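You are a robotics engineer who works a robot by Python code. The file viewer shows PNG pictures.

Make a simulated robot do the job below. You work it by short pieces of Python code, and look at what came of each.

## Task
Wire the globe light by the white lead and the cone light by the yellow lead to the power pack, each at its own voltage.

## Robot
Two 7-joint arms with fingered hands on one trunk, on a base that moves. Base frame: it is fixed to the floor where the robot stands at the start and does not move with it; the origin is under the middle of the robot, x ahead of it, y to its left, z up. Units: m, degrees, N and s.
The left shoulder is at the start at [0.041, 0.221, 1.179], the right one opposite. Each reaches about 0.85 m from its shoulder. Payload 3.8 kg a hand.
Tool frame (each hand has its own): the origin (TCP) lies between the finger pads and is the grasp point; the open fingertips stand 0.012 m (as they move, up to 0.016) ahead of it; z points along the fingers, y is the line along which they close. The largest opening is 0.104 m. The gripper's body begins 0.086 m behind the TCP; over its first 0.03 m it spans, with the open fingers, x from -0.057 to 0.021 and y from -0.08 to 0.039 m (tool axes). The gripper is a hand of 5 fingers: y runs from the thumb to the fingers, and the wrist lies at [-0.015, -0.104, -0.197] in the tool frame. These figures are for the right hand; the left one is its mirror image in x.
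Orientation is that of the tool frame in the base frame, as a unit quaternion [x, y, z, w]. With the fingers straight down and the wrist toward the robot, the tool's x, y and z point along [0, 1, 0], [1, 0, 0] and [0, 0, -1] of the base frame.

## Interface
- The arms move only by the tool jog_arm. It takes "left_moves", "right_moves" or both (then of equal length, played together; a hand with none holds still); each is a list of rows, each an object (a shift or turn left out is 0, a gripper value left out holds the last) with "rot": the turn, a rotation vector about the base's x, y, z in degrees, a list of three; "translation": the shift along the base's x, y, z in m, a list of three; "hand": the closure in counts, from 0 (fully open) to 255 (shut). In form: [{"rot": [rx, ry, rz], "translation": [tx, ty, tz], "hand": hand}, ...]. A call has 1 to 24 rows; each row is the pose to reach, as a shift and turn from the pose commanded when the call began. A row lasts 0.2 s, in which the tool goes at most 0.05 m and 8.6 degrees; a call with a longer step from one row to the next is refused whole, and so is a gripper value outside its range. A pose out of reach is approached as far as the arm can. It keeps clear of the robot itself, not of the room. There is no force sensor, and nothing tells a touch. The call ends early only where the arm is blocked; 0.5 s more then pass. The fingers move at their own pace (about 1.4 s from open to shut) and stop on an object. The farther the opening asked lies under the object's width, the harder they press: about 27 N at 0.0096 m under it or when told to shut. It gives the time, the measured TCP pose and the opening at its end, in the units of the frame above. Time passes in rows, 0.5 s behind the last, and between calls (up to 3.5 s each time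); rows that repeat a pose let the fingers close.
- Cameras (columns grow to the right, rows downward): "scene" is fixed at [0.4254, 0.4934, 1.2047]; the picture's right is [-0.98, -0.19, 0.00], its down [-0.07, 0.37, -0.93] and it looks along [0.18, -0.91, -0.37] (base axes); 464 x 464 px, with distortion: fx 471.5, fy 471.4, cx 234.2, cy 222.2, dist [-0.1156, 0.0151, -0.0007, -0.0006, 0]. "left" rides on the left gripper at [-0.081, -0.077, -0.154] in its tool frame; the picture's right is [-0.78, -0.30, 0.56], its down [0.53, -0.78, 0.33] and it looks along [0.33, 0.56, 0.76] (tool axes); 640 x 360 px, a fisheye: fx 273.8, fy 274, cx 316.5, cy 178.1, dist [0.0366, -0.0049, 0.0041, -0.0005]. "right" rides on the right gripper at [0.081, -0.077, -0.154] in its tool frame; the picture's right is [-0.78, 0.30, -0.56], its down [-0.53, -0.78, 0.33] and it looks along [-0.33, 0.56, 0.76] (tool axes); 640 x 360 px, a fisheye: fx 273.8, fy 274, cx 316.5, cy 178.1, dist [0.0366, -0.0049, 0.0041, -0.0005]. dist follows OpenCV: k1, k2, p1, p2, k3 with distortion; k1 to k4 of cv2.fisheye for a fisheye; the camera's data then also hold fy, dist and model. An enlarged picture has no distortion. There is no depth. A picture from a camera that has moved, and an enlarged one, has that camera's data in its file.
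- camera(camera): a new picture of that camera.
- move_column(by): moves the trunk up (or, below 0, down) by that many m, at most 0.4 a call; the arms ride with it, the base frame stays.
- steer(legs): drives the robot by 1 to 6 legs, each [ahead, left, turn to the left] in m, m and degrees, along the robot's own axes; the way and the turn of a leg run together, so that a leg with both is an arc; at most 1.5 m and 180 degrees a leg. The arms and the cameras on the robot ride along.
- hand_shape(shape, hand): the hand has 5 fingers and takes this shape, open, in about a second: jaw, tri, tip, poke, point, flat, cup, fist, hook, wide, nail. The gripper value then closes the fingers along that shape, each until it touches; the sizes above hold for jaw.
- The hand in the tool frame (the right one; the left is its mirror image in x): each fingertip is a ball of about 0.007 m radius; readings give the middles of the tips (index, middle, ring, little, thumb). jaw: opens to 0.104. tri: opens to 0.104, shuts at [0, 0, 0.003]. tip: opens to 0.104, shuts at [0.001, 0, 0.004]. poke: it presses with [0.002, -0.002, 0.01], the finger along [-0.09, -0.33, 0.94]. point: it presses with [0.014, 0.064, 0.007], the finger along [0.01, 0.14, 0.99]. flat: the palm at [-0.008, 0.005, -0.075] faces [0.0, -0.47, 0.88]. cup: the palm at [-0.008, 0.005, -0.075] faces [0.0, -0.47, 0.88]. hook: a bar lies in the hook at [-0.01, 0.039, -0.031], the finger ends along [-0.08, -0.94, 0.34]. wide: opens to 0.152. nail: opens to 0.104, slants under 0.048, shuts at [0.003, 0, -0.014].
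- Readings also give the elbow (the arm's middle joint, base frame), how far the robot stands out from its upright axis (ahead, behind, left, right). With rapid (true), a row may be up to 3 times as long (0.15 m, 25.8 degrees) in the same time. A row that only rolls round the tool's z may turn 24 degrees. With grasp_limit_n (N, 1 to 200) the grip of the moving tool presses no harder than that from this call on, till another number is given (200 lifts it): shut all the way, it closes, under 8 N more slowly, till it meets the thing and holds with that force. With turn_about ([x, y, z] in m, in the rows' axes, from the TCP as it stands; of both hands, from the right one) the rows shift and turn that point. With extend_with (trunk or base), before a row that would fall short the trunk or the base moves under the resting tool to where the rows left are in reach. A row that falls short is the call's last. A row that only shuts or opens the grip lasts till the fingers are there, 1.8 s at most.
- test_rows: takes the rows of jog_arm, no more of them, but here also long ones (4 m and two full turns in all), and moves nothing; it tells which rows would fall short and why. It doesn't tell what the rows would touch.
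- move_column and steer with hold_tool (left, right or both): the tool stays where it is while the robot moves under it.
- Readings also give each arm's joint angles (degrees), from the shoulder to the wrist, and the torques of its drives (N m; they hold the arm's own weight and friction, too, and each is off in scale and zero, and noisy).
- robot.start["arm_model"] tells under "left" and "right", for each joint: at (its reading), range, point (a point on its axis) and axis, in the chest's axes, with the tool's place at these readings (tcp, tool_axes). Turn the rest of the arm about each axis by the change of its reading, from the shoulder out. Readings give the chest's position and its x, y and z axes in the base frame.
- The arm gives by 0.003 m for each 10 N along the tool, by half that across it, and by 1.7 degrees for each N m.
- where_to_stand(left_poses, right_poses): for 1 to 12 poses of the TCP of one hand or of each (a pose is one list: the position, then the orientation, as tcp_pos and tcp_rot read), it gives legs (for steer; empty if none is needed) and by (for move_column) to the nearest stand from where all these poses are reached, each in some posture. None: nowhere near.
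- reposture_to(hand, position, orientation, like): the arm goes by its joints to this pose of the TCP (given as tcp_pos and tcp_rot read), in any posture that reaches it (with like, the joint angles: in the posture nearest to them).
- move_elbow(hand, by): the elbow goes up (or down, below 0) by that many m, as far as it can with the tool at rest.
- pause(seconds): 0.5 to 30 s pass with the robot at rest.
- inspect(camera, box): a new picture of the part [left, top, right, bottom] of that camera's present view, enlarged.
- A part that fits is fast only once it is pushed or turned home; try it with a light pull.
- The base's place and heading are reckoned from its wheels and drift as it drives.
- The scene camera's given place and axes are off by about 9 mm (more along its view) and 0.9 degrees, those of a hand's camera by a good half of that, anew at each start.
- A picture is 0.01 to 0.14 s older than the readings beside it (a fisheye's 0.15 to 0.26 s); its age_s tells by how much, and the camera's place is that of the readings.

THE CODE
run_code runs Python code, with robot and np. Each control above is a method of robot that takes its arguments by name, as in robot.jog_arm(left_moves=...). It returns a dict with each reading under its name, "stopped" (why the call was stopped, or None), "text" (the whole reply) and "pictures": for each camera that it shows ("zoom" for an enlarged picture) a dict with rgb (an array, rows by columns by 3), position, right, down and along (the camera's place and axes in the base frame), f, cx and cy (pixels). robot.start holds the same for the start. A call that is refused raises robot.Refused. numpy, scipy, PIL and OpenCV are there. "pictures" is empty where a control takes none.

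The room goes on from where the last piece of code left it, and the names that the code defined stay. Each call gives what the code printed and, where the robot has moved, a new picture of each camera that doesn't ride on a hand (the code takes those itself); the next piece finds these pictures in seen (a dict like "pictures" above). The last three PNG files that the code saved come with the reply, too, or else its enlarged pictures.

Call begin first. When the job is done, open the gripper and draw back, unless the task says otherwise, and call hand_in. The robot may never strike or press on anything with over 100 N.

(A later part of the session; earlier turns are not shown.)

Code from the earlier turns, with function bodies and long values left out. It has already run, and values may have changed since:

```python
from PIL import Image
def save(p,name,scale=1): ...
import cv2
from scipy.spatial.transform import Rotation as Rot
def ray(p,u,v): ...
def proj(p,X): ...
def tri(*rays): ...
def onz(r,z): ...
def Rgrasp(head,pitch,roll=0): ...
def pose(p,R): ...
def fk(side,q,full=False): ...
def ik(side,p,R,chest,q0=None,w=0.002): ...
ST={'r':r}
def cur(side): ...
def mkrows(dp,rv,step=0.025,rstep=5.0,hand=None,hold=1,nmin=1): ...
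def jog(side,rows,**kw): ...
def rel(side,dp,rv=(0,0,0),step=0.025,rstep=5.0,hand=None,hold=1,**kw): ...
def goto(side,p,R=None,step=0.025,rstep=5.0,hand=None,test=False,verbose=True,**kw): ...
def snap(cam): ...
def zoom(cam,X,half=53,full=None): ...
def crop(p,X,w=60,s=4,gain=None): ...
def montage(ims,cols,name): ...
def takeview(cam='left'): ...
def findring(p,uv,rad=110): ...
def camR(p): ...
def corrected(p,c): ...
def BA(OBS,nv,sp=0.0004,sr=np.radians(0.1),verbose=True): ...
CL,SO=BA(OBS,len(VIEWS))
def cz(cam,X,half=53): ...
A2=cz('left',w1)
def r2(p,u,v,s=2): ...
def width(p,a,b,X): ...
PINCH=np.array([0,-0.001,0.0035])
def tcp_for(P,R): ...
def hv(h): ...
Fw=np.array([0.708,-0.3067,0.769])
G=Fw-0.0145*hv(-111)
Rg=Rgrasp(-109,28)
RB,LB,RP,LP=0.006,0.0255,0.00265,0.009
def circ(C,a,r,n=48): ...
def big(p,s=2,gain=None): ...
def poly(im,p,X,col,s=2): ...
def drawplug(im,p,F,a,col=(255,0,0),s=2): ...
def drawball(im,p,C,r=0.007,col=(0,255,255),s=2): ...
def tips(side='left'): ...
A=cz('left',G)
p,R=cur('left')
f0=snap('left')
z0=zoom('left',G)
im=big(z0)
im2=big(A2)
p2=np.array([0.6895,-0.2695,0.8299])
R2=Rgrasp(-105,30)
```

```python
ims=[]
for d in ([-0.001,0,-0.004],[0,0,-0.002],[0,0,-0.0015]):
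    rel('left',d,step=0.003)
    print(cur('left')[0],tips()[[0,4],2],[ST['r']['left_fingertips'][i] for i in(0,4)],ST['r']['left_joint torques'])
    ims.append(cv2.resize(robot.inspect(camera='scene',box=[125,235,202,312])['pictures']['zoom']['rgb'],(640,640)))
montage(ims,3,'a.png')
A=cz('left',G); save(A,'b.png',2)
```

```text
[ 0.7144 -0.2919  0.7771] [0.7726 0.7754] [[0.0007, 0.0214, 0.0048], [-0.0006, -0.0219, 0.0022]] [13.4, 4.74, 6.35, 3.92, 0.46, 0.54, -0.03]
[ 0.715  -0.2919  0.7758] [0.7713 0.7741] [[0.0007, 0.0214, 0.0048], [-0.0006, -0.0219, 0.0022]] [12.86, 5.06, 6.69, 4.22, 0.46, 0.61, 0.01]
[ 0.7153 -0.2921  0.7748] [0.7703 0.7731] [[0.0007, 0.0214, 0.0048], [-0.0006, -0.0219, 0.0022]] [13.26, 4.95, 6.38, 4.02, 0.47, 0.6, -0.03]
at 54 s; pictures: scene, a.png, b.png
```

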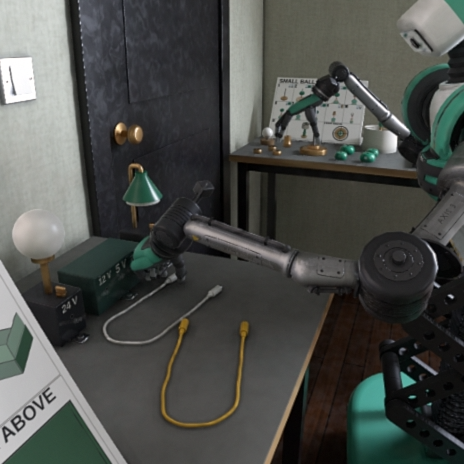

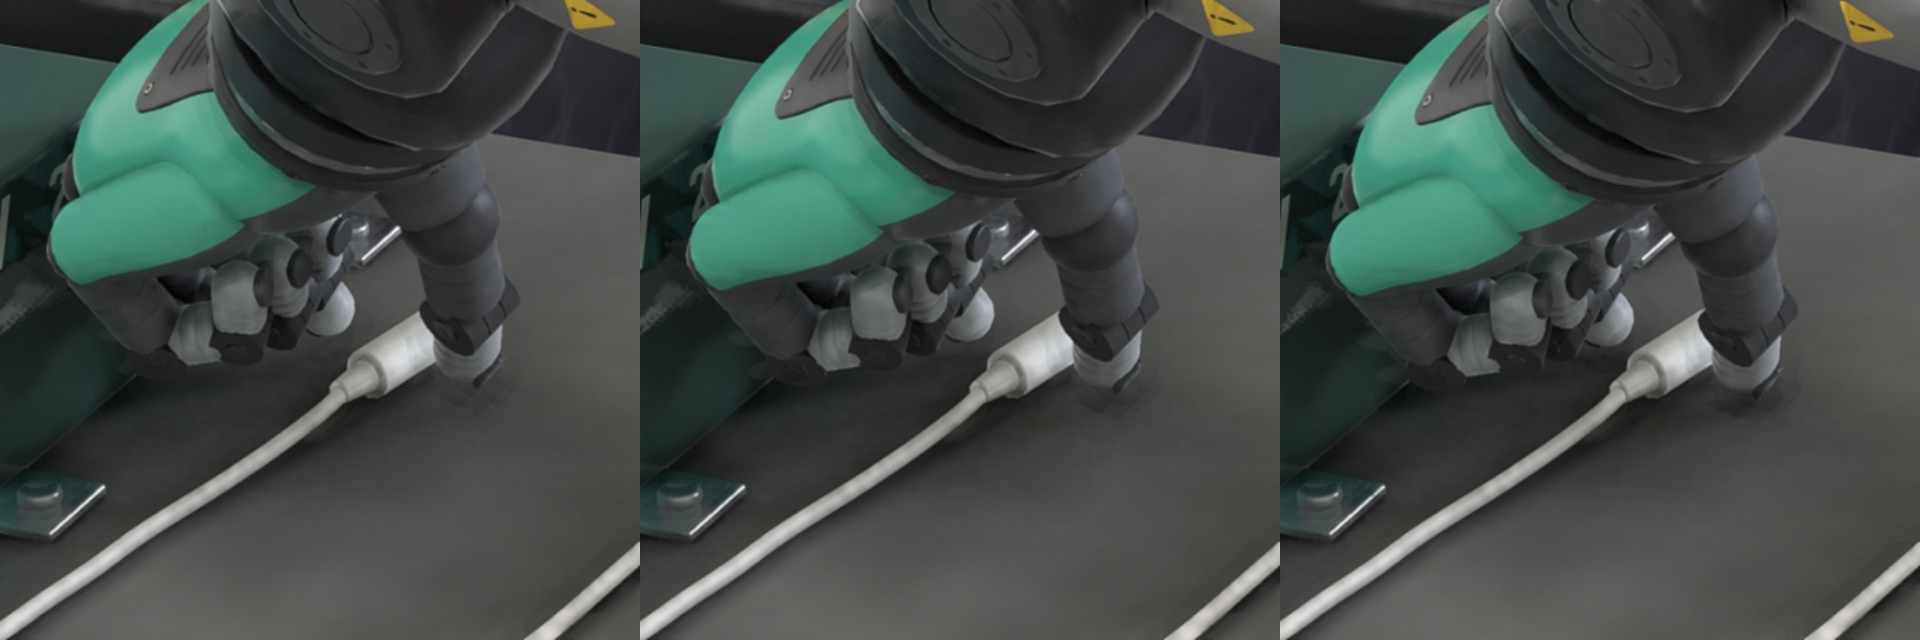

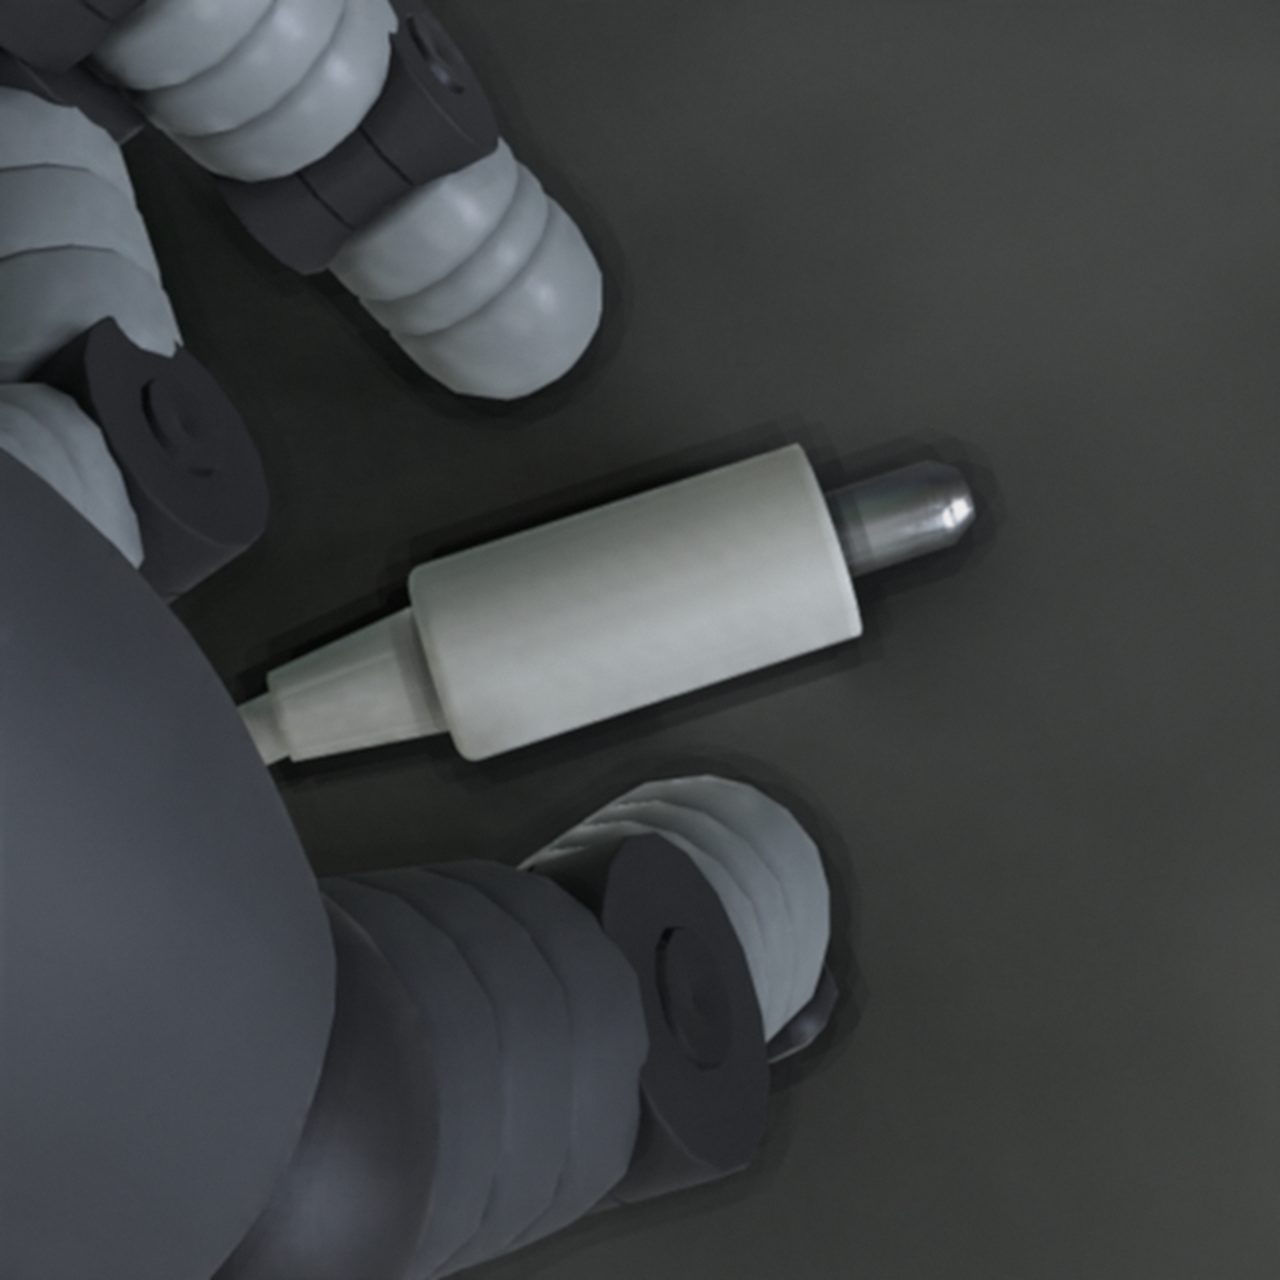

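```python
ims=[]
for d in ([0,0,-0.0015],[0,0,-0.0012]):
    rel('left',d,step=0.003)
    print(cur('left')[0],tips()[[0,4],2],[ST['r']['left_fingertips'][i] for i in(0,4)],ST['r']['left_joint torques'])
    z=robot.inspect(camera='scene',box=[125,235,202,312])['pictures']['zoom']['rgb']
    ims.append(cv2.resize((255*(z[170:330,170:400]/255.)**0.7).astype(np.uint8),None,fx=4,fy=4,interpolation=cv2.INTER_CUBIC))
montage(ims,2,'a.png')
A=cz('left',G); save(A,'b.png',2)
```

```text
[ 0.7142 -0.2923  0.7739] [0.7694 0.7718] [[0.0007, 0.0214, 0.0048], [-0.0016, -0.0225, 0.0032]] [13.43, 4.93, 5.82, 4.29, 0.34, 0.47, -0.06]
[ 0.7143 -0.2922  0.7738] [0.7693 0.7717] [[0.0007, 0.0214, 0.0048], [-0.0016, -0.0225, 0.0032]] [12.75, 4.51, 5.43, 3.39, 0.22, 0.4, -0.15]
at 55 s; pictures: scene, a.png, b.png
```

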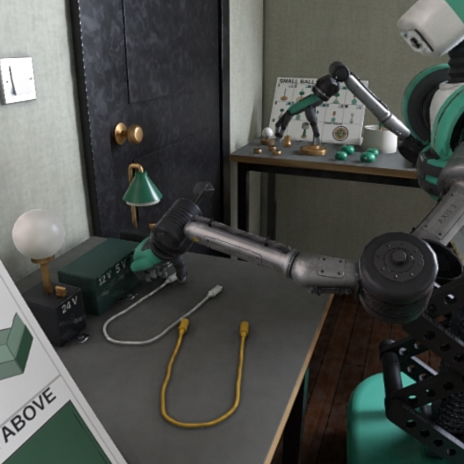

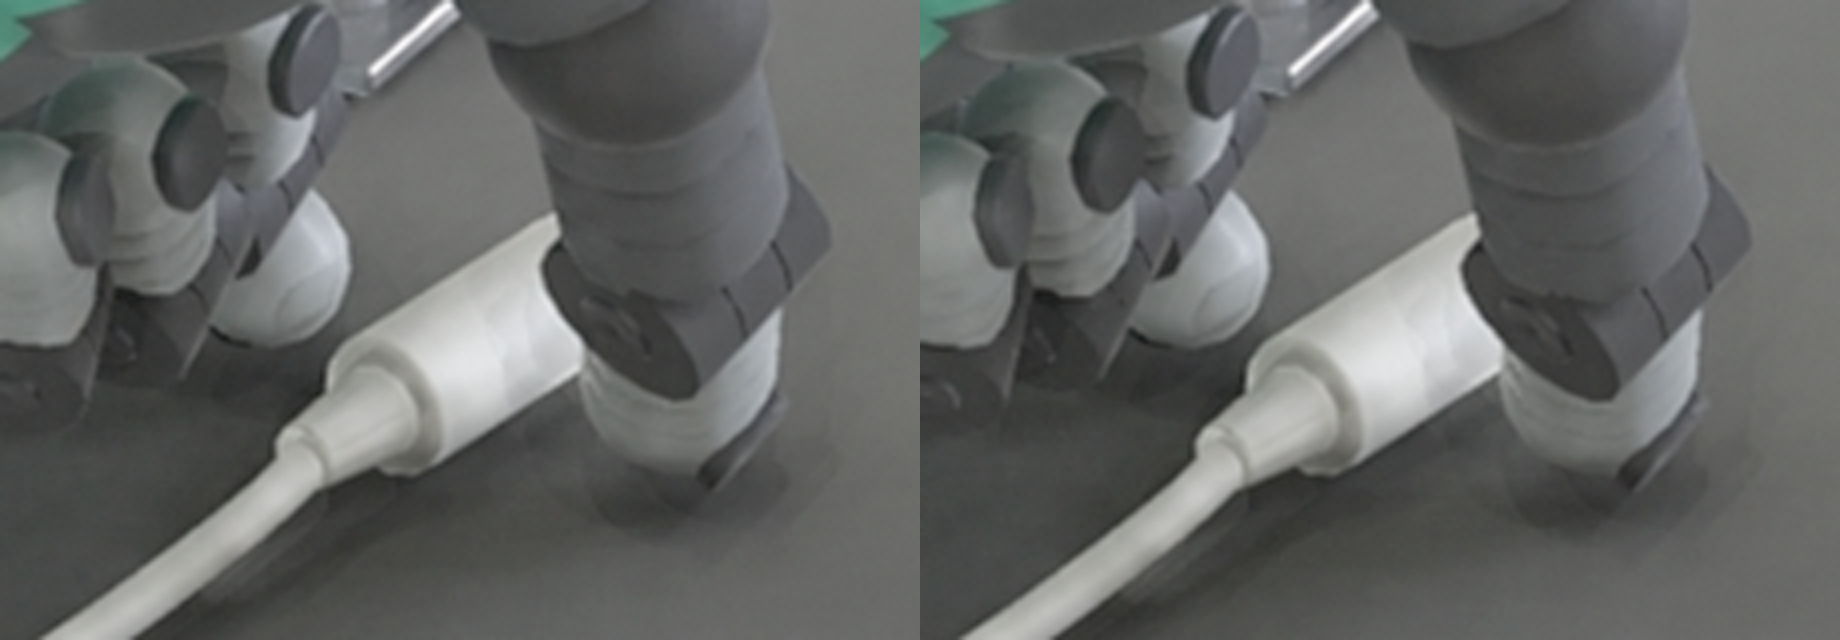

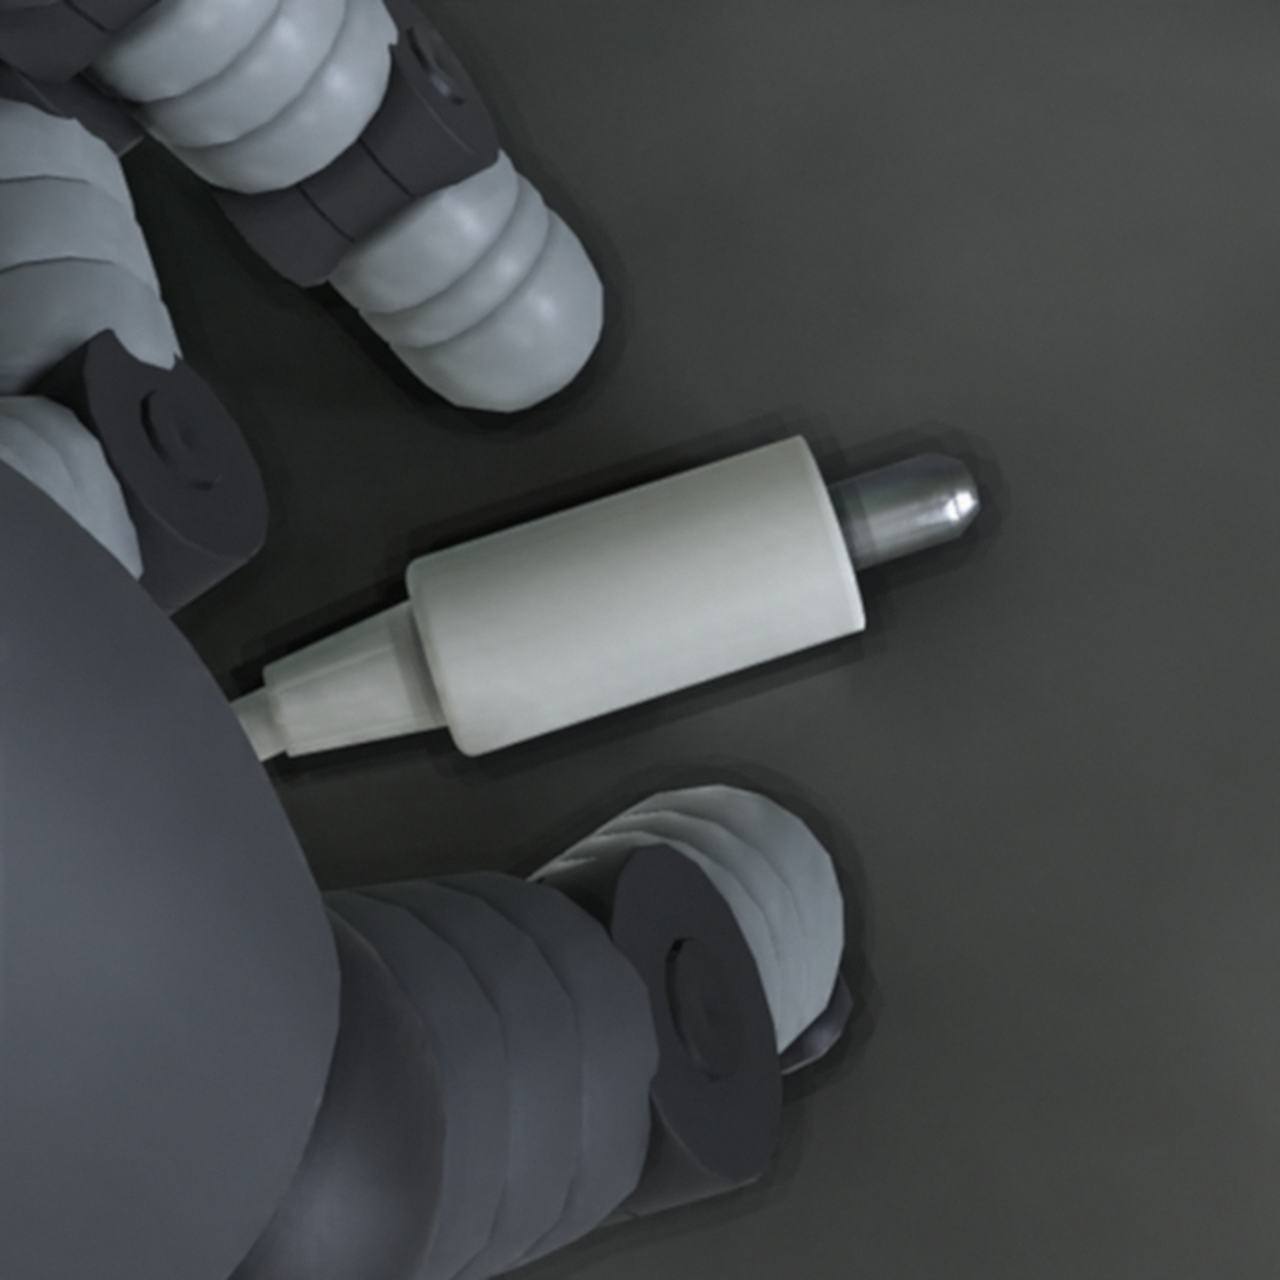

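```python
rel('left',[0,0,0.0013],step=0.003)
r=jog('left',[{'hand':255}],grasp_limit_n=7)
def rep(side='left'):
    r=ST['r']; print(cur(side)[0],'gap',r[side+'_finger_gap'],[r[side+'_fingertips'][i] for i in(0,4)],'tq',r[side+'_joint torques'])
rep()
A=cz('left',G); a1=big(A,1)
r=jog('left',[{'hand':255}]*3,grasp_limit_n=15); rep()
A=cz('left',G); a2=big(A,1)
z=robot.inspect(camera='scene',box=[125,235,202,312])['pictures']['zoom']['rgb']
montage([a1,a2,cv2.resize(z[120:360,170:410],(640,640),interpolation=cv2.INTER_CUBIC)],3,'a.png')
```

```text
[ 0.7141 -0.2925  0.7736] gap 0.0074 [[-0.0009, 0.0098, 0.004], [-0.001, -0.0133, 0.0037]] tq [12.64, 4.92, 6.54, 3.96, 0.39, 0.6, -0.07]
[ 0.7142 -0.2926  0.7739] gap 0.0059 [[-0.0009, 0.0098, 0.004], [-0.0009, -0.0119, 0.0028]] tq [12.86, 5.24, 6.15, 3.88, 0.39, 0.49, -0.06]
at 58 s; pictures: scene, a.png
```

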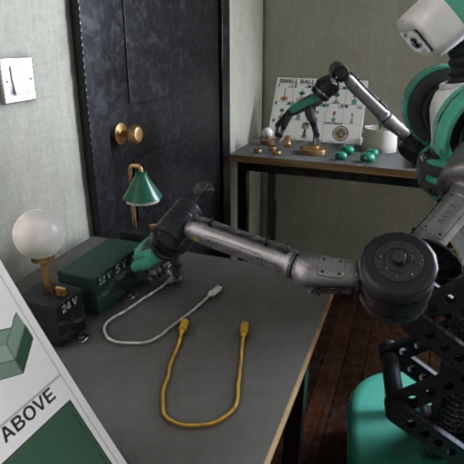

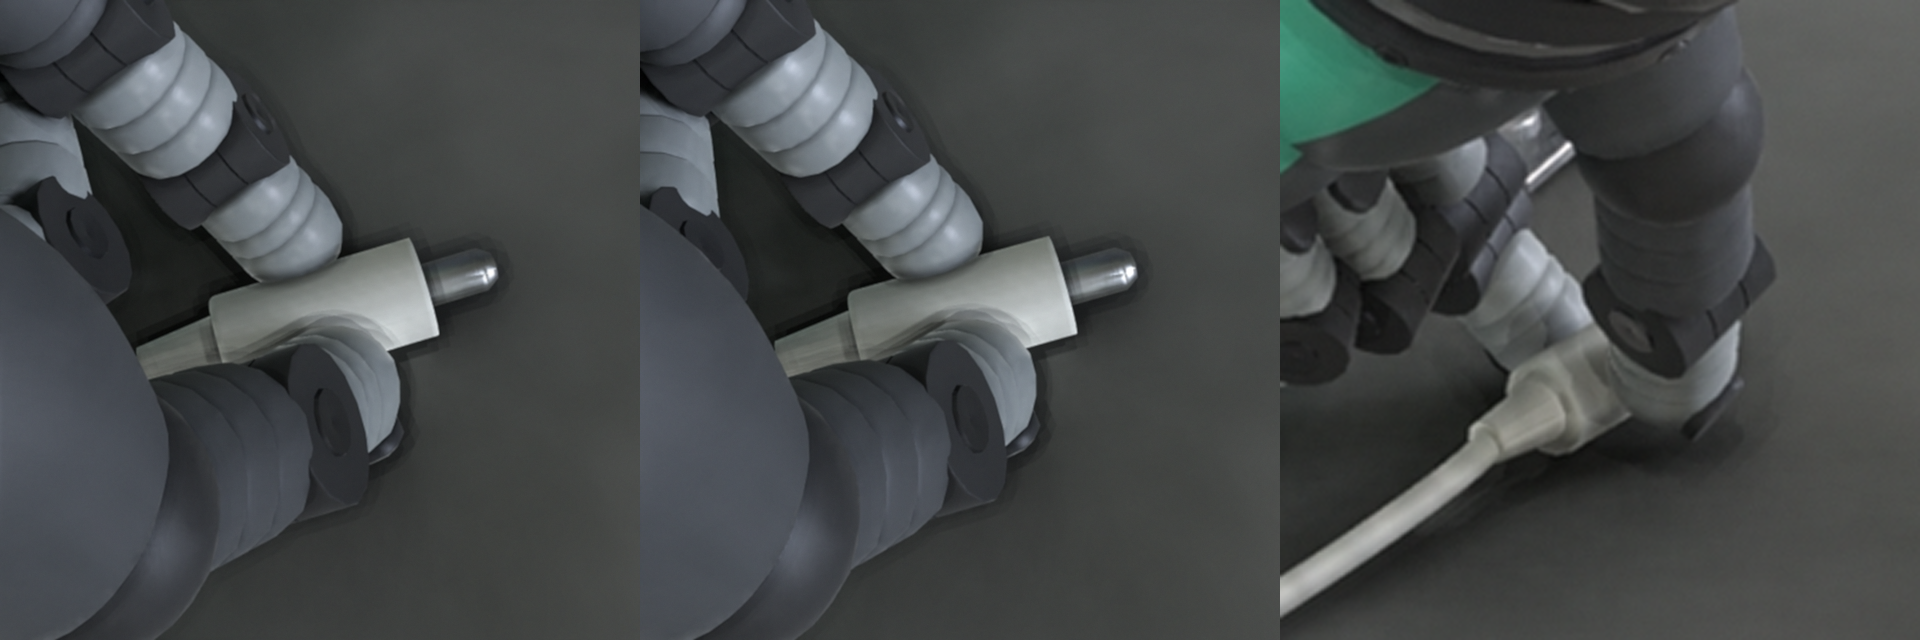

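```python
rel('left',[0,0,0.012],step=0.004); rep()
def pin_now():
    p,R=cur('left'); return p+R.apply(PINCH)
A=cz('left',pin_now()); a1=big(A,1)
z=robot.inspect(camera='scene',box=[125,235,202,312])['pictures']['zoom']['rgb']
montage([a1,cv2.resize(z[100:340,170:410],(640,640),interpolation=cv2.INTER_CUBIC)],2,'a.png')
```

```text
[ 0.7136 -0.2919  0.785 ] gap 0.0059 [[-0.0009, 0.0098, 0.004], [-0.0003, -0.0125, 0.0034]] tq [13.64, 4.87, 6.69, 4.06, 0.5, 0.58, 0.01]
at 59 s; pictures: scene, a.png
```

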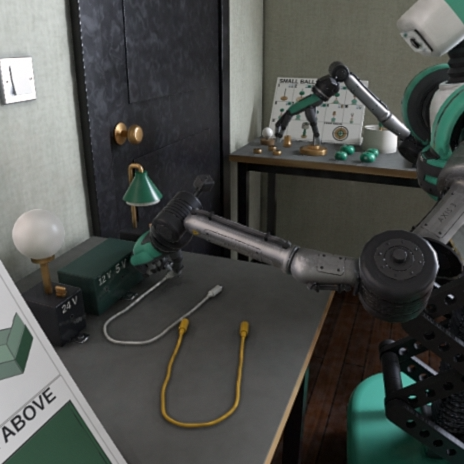

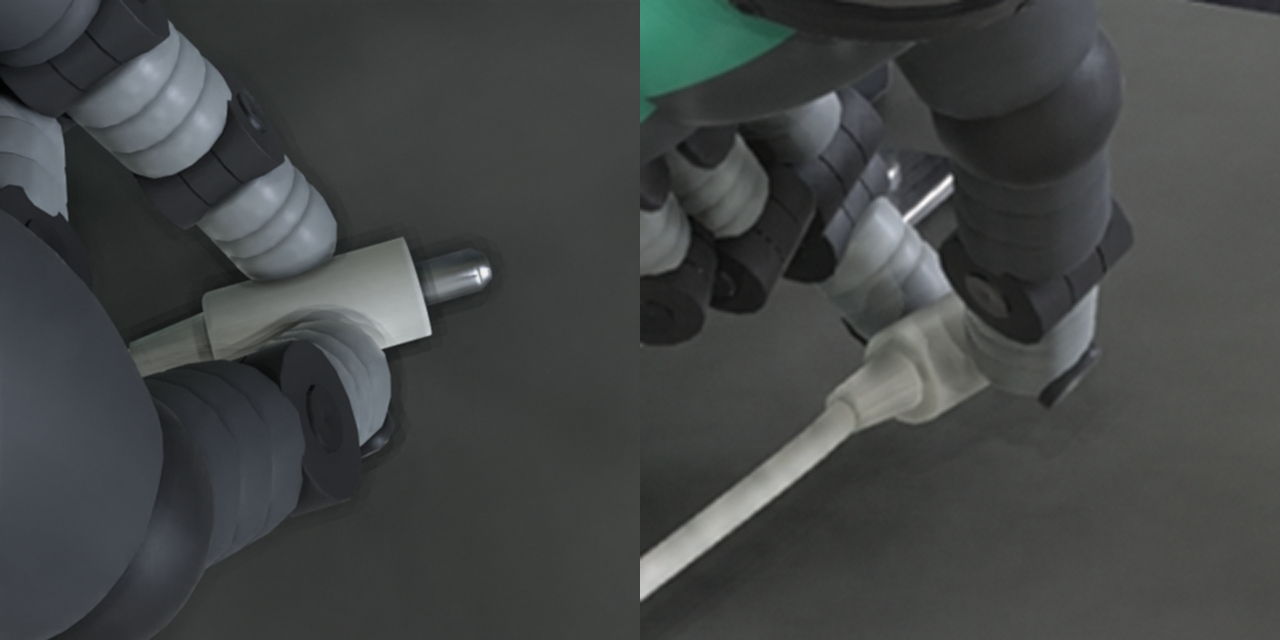

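```python
rel('left',[-0.025,0,0.03],step=0.008); rep()
def chest():
    r=ST['r']; return np.array(r['chest position']),np.array(r['chest axes']).T
dT=np.array([0.109,0.514,0.851]); dT/=np.linalg.norm(dT)
def obs_pose(C,Tg,roll):
    d=np.array(Tg)-np.array(C); d/=np.linalg.norm(d)
    up=np.array([0,0,1.]); 
    R=Rot.align_vectors([d,up],[dT,[1,0,0]],weights=[1000,1])[0]
    R=Rot.from_rotvec(d*np.radians(roll))*R
    return np.array(C)-R.apply([0.081,-0.077,-0.154]),R
for roll in (-90,-60,-30,0,30,60,90):
    p,R=obs_pose([0.60,-0.60,0.86],[0.77,-0.2,0.8],roll)
    q,e,pts=ik('right',p,R,chest(),ST['r']['right_joint angles'])
    print(roll,p,np.round(q),round(e,4),'elbow',pts[3].round(2),'wrist',pts[6].round(2))
```

```text
[ 0.6894 -0.2912  0.8138] gap 0.0059 [[-0.0009, 0.0098, 0.004], [-0.0003, -0.0125, 0.0034]] tq [12.71, 5.16, 7.37, 3.37, 0.47, 0.6, -0.11]
-90 [ 0.7532 -0.493   0.8243] [ 45.  13. -21.  74. 100. -46. -75.] 0.0 elbow [ 0.34 -0.77  0.84] wrist [ 0.69 -0.64  0.87]
-60 [ 0.7321 -0.4911  0.777 ] [ 41.  14. -22.  72.  99. -44. -50.] 0.0 elbow [ 0.32 -0.77  0.83] wrist [ 0.67 -0.65  0.82]
-30 [ 0.6924 -0.4789  0.746 ] [ 35.  16. -25.  76.  96. -41. -19.] 0.0 elbow [ 0.3  -0.78  0.81] wrist [ 0.64 -0.64  0.78]
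0 [ 0.6448 -0.4596  0.7396] [ 29.  19. -29.  85.  91. -38.  17.] 0.0 elbow [ 0.27 -0.8   0.81] wrist [ 0.6  -0.62  0.77]
30 [ 0.6019 -0.4384  0.7596] [ 25.  24. -34.  96.  85. -36.  57.] 0.0 elbow [ 0.25 -0.82  0.81] wrist [ 0.55 -0.6   0.78]
60 [ 0.5753 -0.421   0.8005] [ 23.  26. -35. 106.  79. -39.  96.] 0.0 elbow [ 0.24 -0.82  0.81] wrist [ 0.52 -0.58  0.81]
90 [ 0.5721 -0.412   0.8515] [ 19.  18. -27. 113.  73. -51. 129.] 0.0 elbow [ 0.22 -0.79  0.79] wrist [ 0.51 -0.57  0.86]
at 61 s; pictures: scene
```

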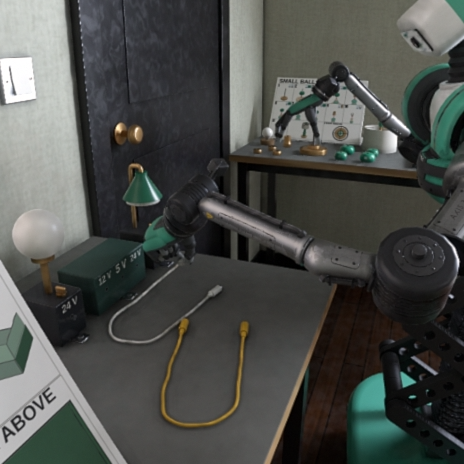

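```python
r=robot.hand_shape(shape='fist',hand='right'); ST['r']=r
p,R=obs_pose([0.60,-0.63,0.85],[0.77,-0.2,0.8],-45); print(p)
goto('right',p+[0,-0.06,0.02],R,test=True)
goto('right',p+[0,-0.06,0.02],R,rstep=7)
goto('right',p,R)
rep()
Rf=snap('right'); save(Rf,'a.png',2)
B=cz('right',pin_now()); save(B,'b.png',2)
A=cz('left',pin_now()); save(A,'c.png',2)
```

```text
[ 0.7122 -0.5106  0.7532]
every row is in reach
right fingertips at the last pose, as now bent (base frame): [[0.703, -0.618, 0.804], [0.71, -0.623, 0.792], [0.717, -0.634, 0.782], [0.724, -0.643, 0.774], [0.716, -0.572, 0.807]]
right at [ 0.7132 -0.5699  0.7724] err [ 0.001   0.0007 -0.0008] rot err 0.39 q [36.3, 13.1, -5.6, 72.4, 93.9, -59.6, -37.4] elbow [0.3037, -0.7768, 0.818] gap 0.0958
right at [ 0.7104 -0.5099  0.7522] err [-0.0018  0.0007 -0.001 ] rot err 0.19 q [36.7, 11.4, -14.6, 70.6, 97.0, -50.8, -39.7] elbow [0.3094, -0.7603, 0.8157] gap 0.0958
[ 0.6897 -0.2911  0.8138] gap 0.0059 [[-0.0009, 0.0098, 0.004], [-0.0007, -0.0132, 0.0031]] tq [12.46, 5.78, 6.61, 3.46, 0.48, 0.68, -0.02]
at 68 s; pictures: scene, a.png, b.png, c.png
```

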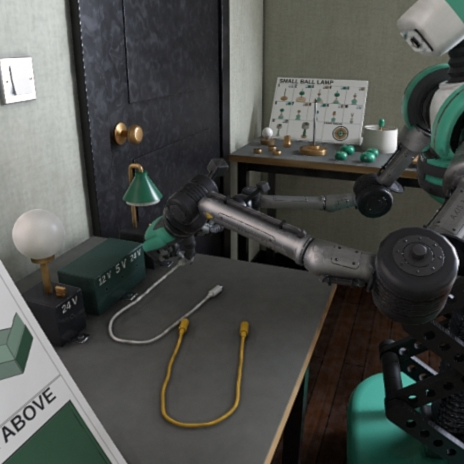

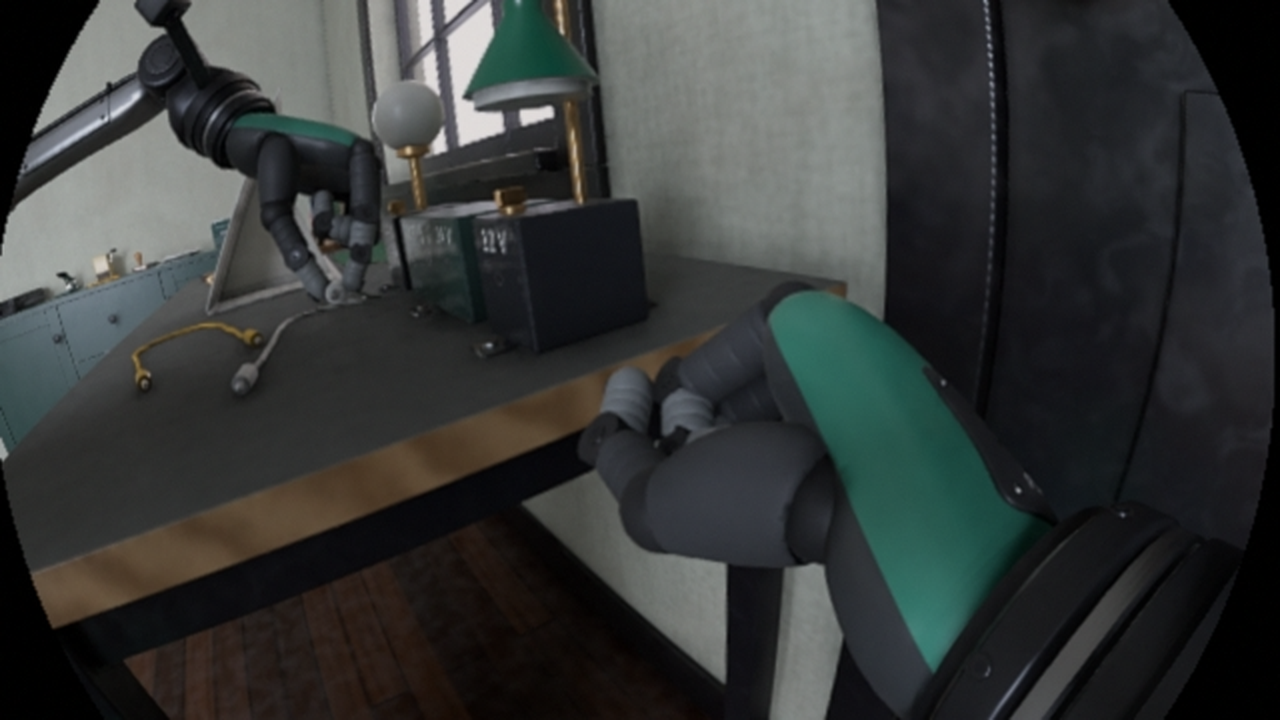

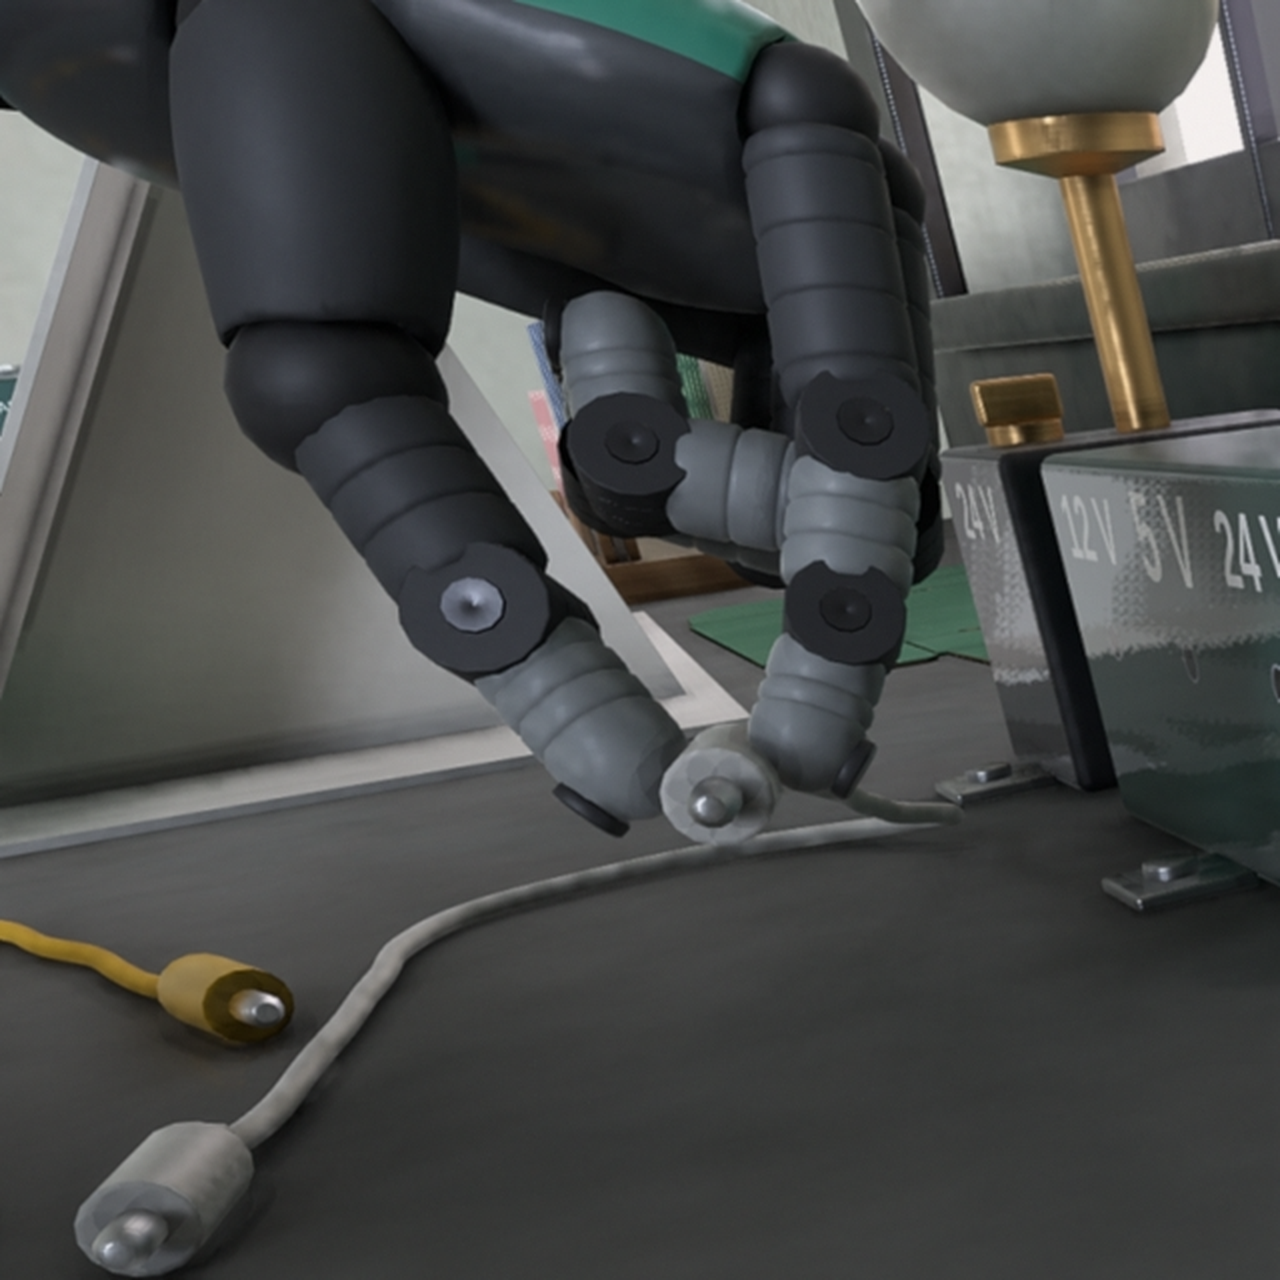

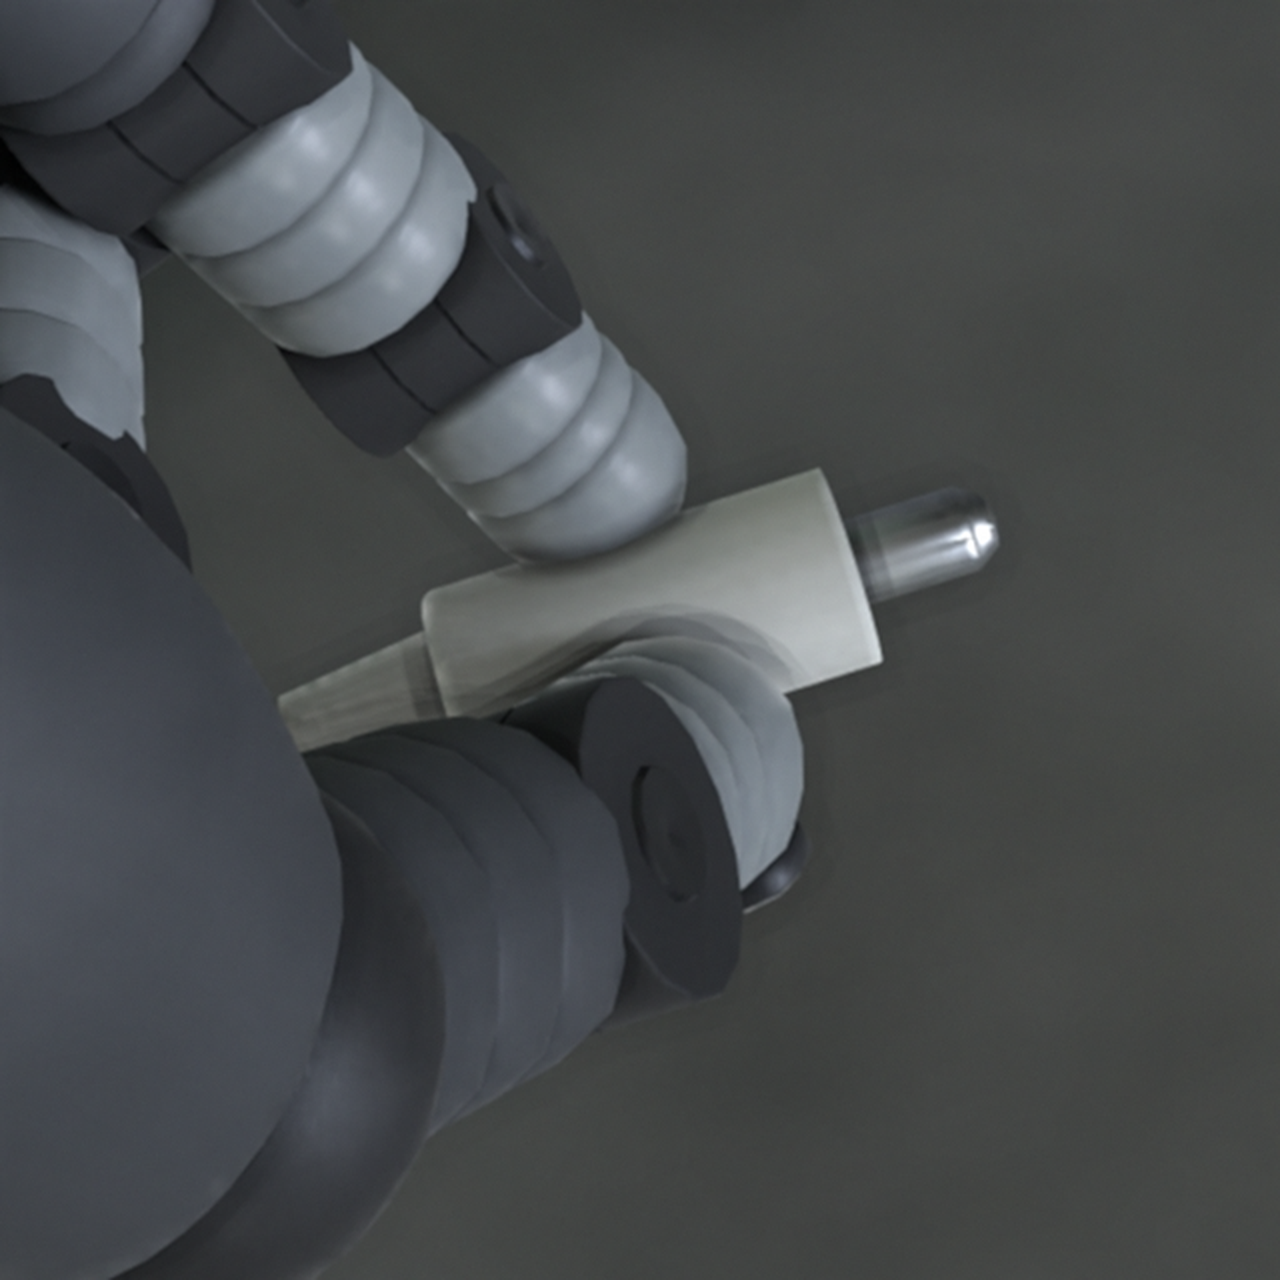

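```python
goto('left',[0.68,-0.24,0.90],Rgrasp(-95,28),step=0.015)
goto('left',[0.69,-0.10,0.91],Rgrasp(-50,28),step=0.015,rstep=4)
rep(); save(snap('right'),'a.png',2); save(snap('left'),'b.png',2)
```

```text
left at [ 0.6794 -0.2401  0.8999] err [-0.0006 -0.0001 -0.0001] rot err 0.46 q [55.7, 62.2, -30.4, 100.7, 82.0, -63.7, 28.5] elbow [0.2882, -0.0171, 0.9746] gap 0.0072
left at [ 0.6895 -0.0994  0.9107] err [-0.0005  0.0006  0.0007] rot err 0.3 q [48.8, 77.2, -27.8, 106.9, 57.7, -62.3, 76.2] elbow [0.2338, 0.0118, 1.0205] gap 0.0072
[ 0.6895 -0.0994  0.9107] gap 0.0072 [[-0.0022, 0.0078, 0.0039], [-0.0007, -0.0132, 0.0031]] tq [9.9, 8.81, 7.4, 1.66, -0.46, 0.51, -0.08]
at 74 s; pictures: scene, a.png, b.png
```

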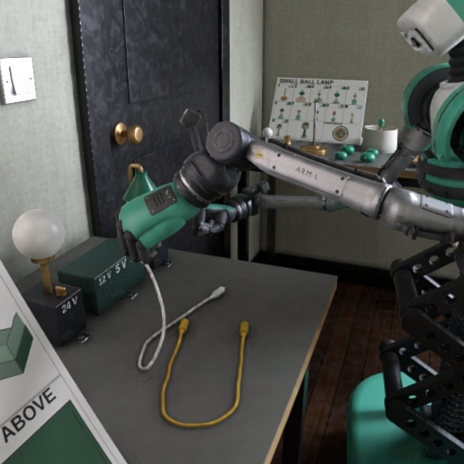

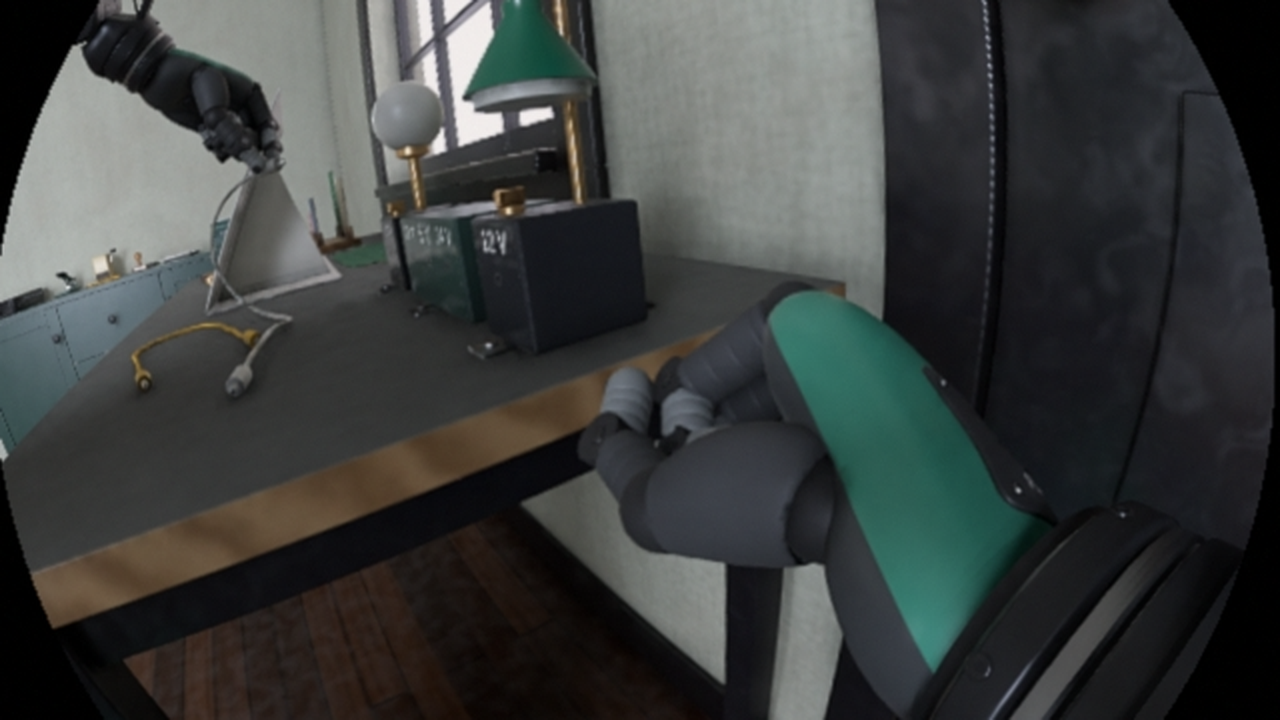

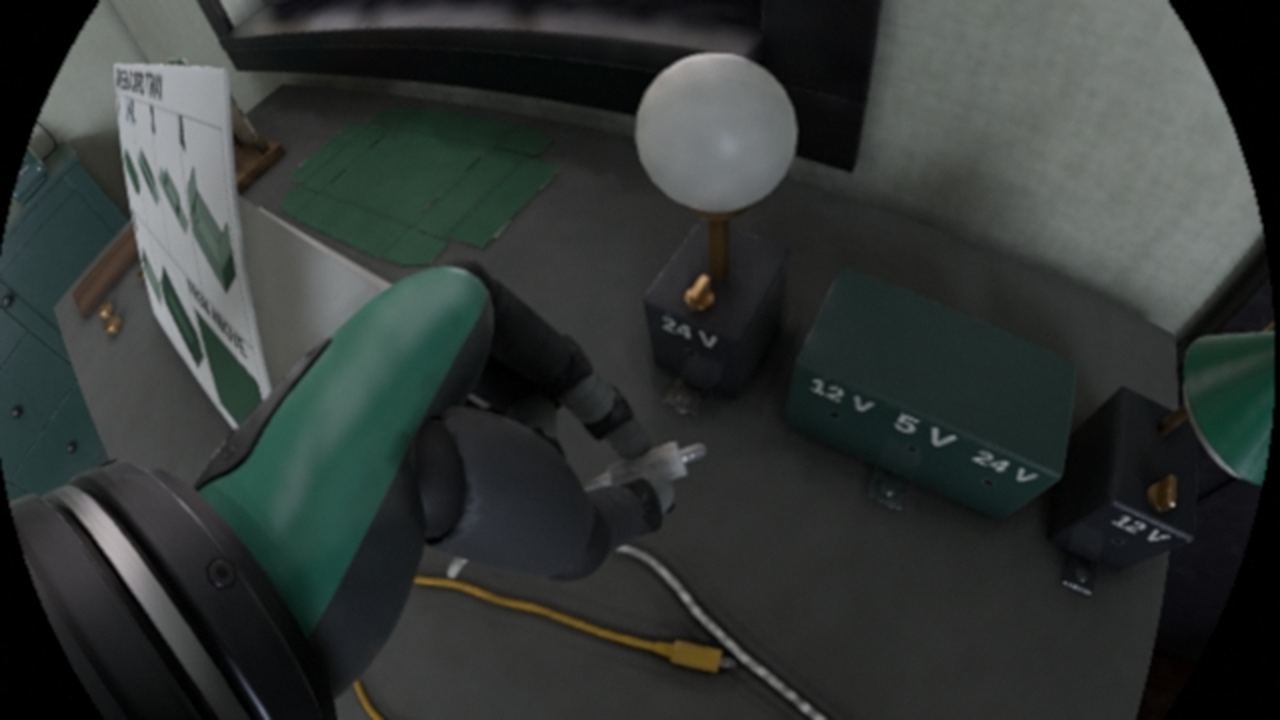

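```python
HF=-8.8; aF=hv(HF); lF=hv(HF+90); Zv=np.array([0,0,1.])
def look(name='a.png',X=None,gain=0.7):
    X=pin_now() if X is None else X
    A=cz('left',X); B=cz('right',X)
    u,v=proj(B,X)[0]
    Image.fromarray(np.hstack([big(A,1.5,gain),crop(B,X,160,3,gain)])).save(name); return A,B
look('a.png')
Ri=Rgrasp(HF,28)
goto('left',[0.72,-0.04,0.88],Ri,step=0.015,rstep=4)
goto('left',tcp_for(SO['globe']-0.06*aF,Ri),Ri,step=0.01)
rep(); A,B=look('b.png'); save(snap('right'),'c.png',2)
```

```text
left at [ 0.7198 -0.0406  0.8814] err [-0.0002 -0.0006  0.0014] rot err 0.09 q [58.5, 60.6, -35.5, 97.2, 28.0, -89.2, 109.1] elbow [0.299, -0.0243, 0.9719] gap 0.0065
left at [ 0.7467 -0.0647  0.8044] err [ 0.0019  0.0009 -0.0006] rot err 0.17 q [55.5, 52.4, -39.6, 89.7, 19.8, -83.3, 113.1] elbow [0.3131, -0.0491, 0.9385] gap 0.0
[ 0.7467 -0.0647  0.8044] gap 0.0 [[-0.0021, 0.0036, 0.004], [0.0011, -0.005, 0.003]] tq [11.92, 6.57, 6.62, 3.49, -0.73, 0.25, -0.02]
at 86 s; pictures: scene, a.png, b.png, c.png
```

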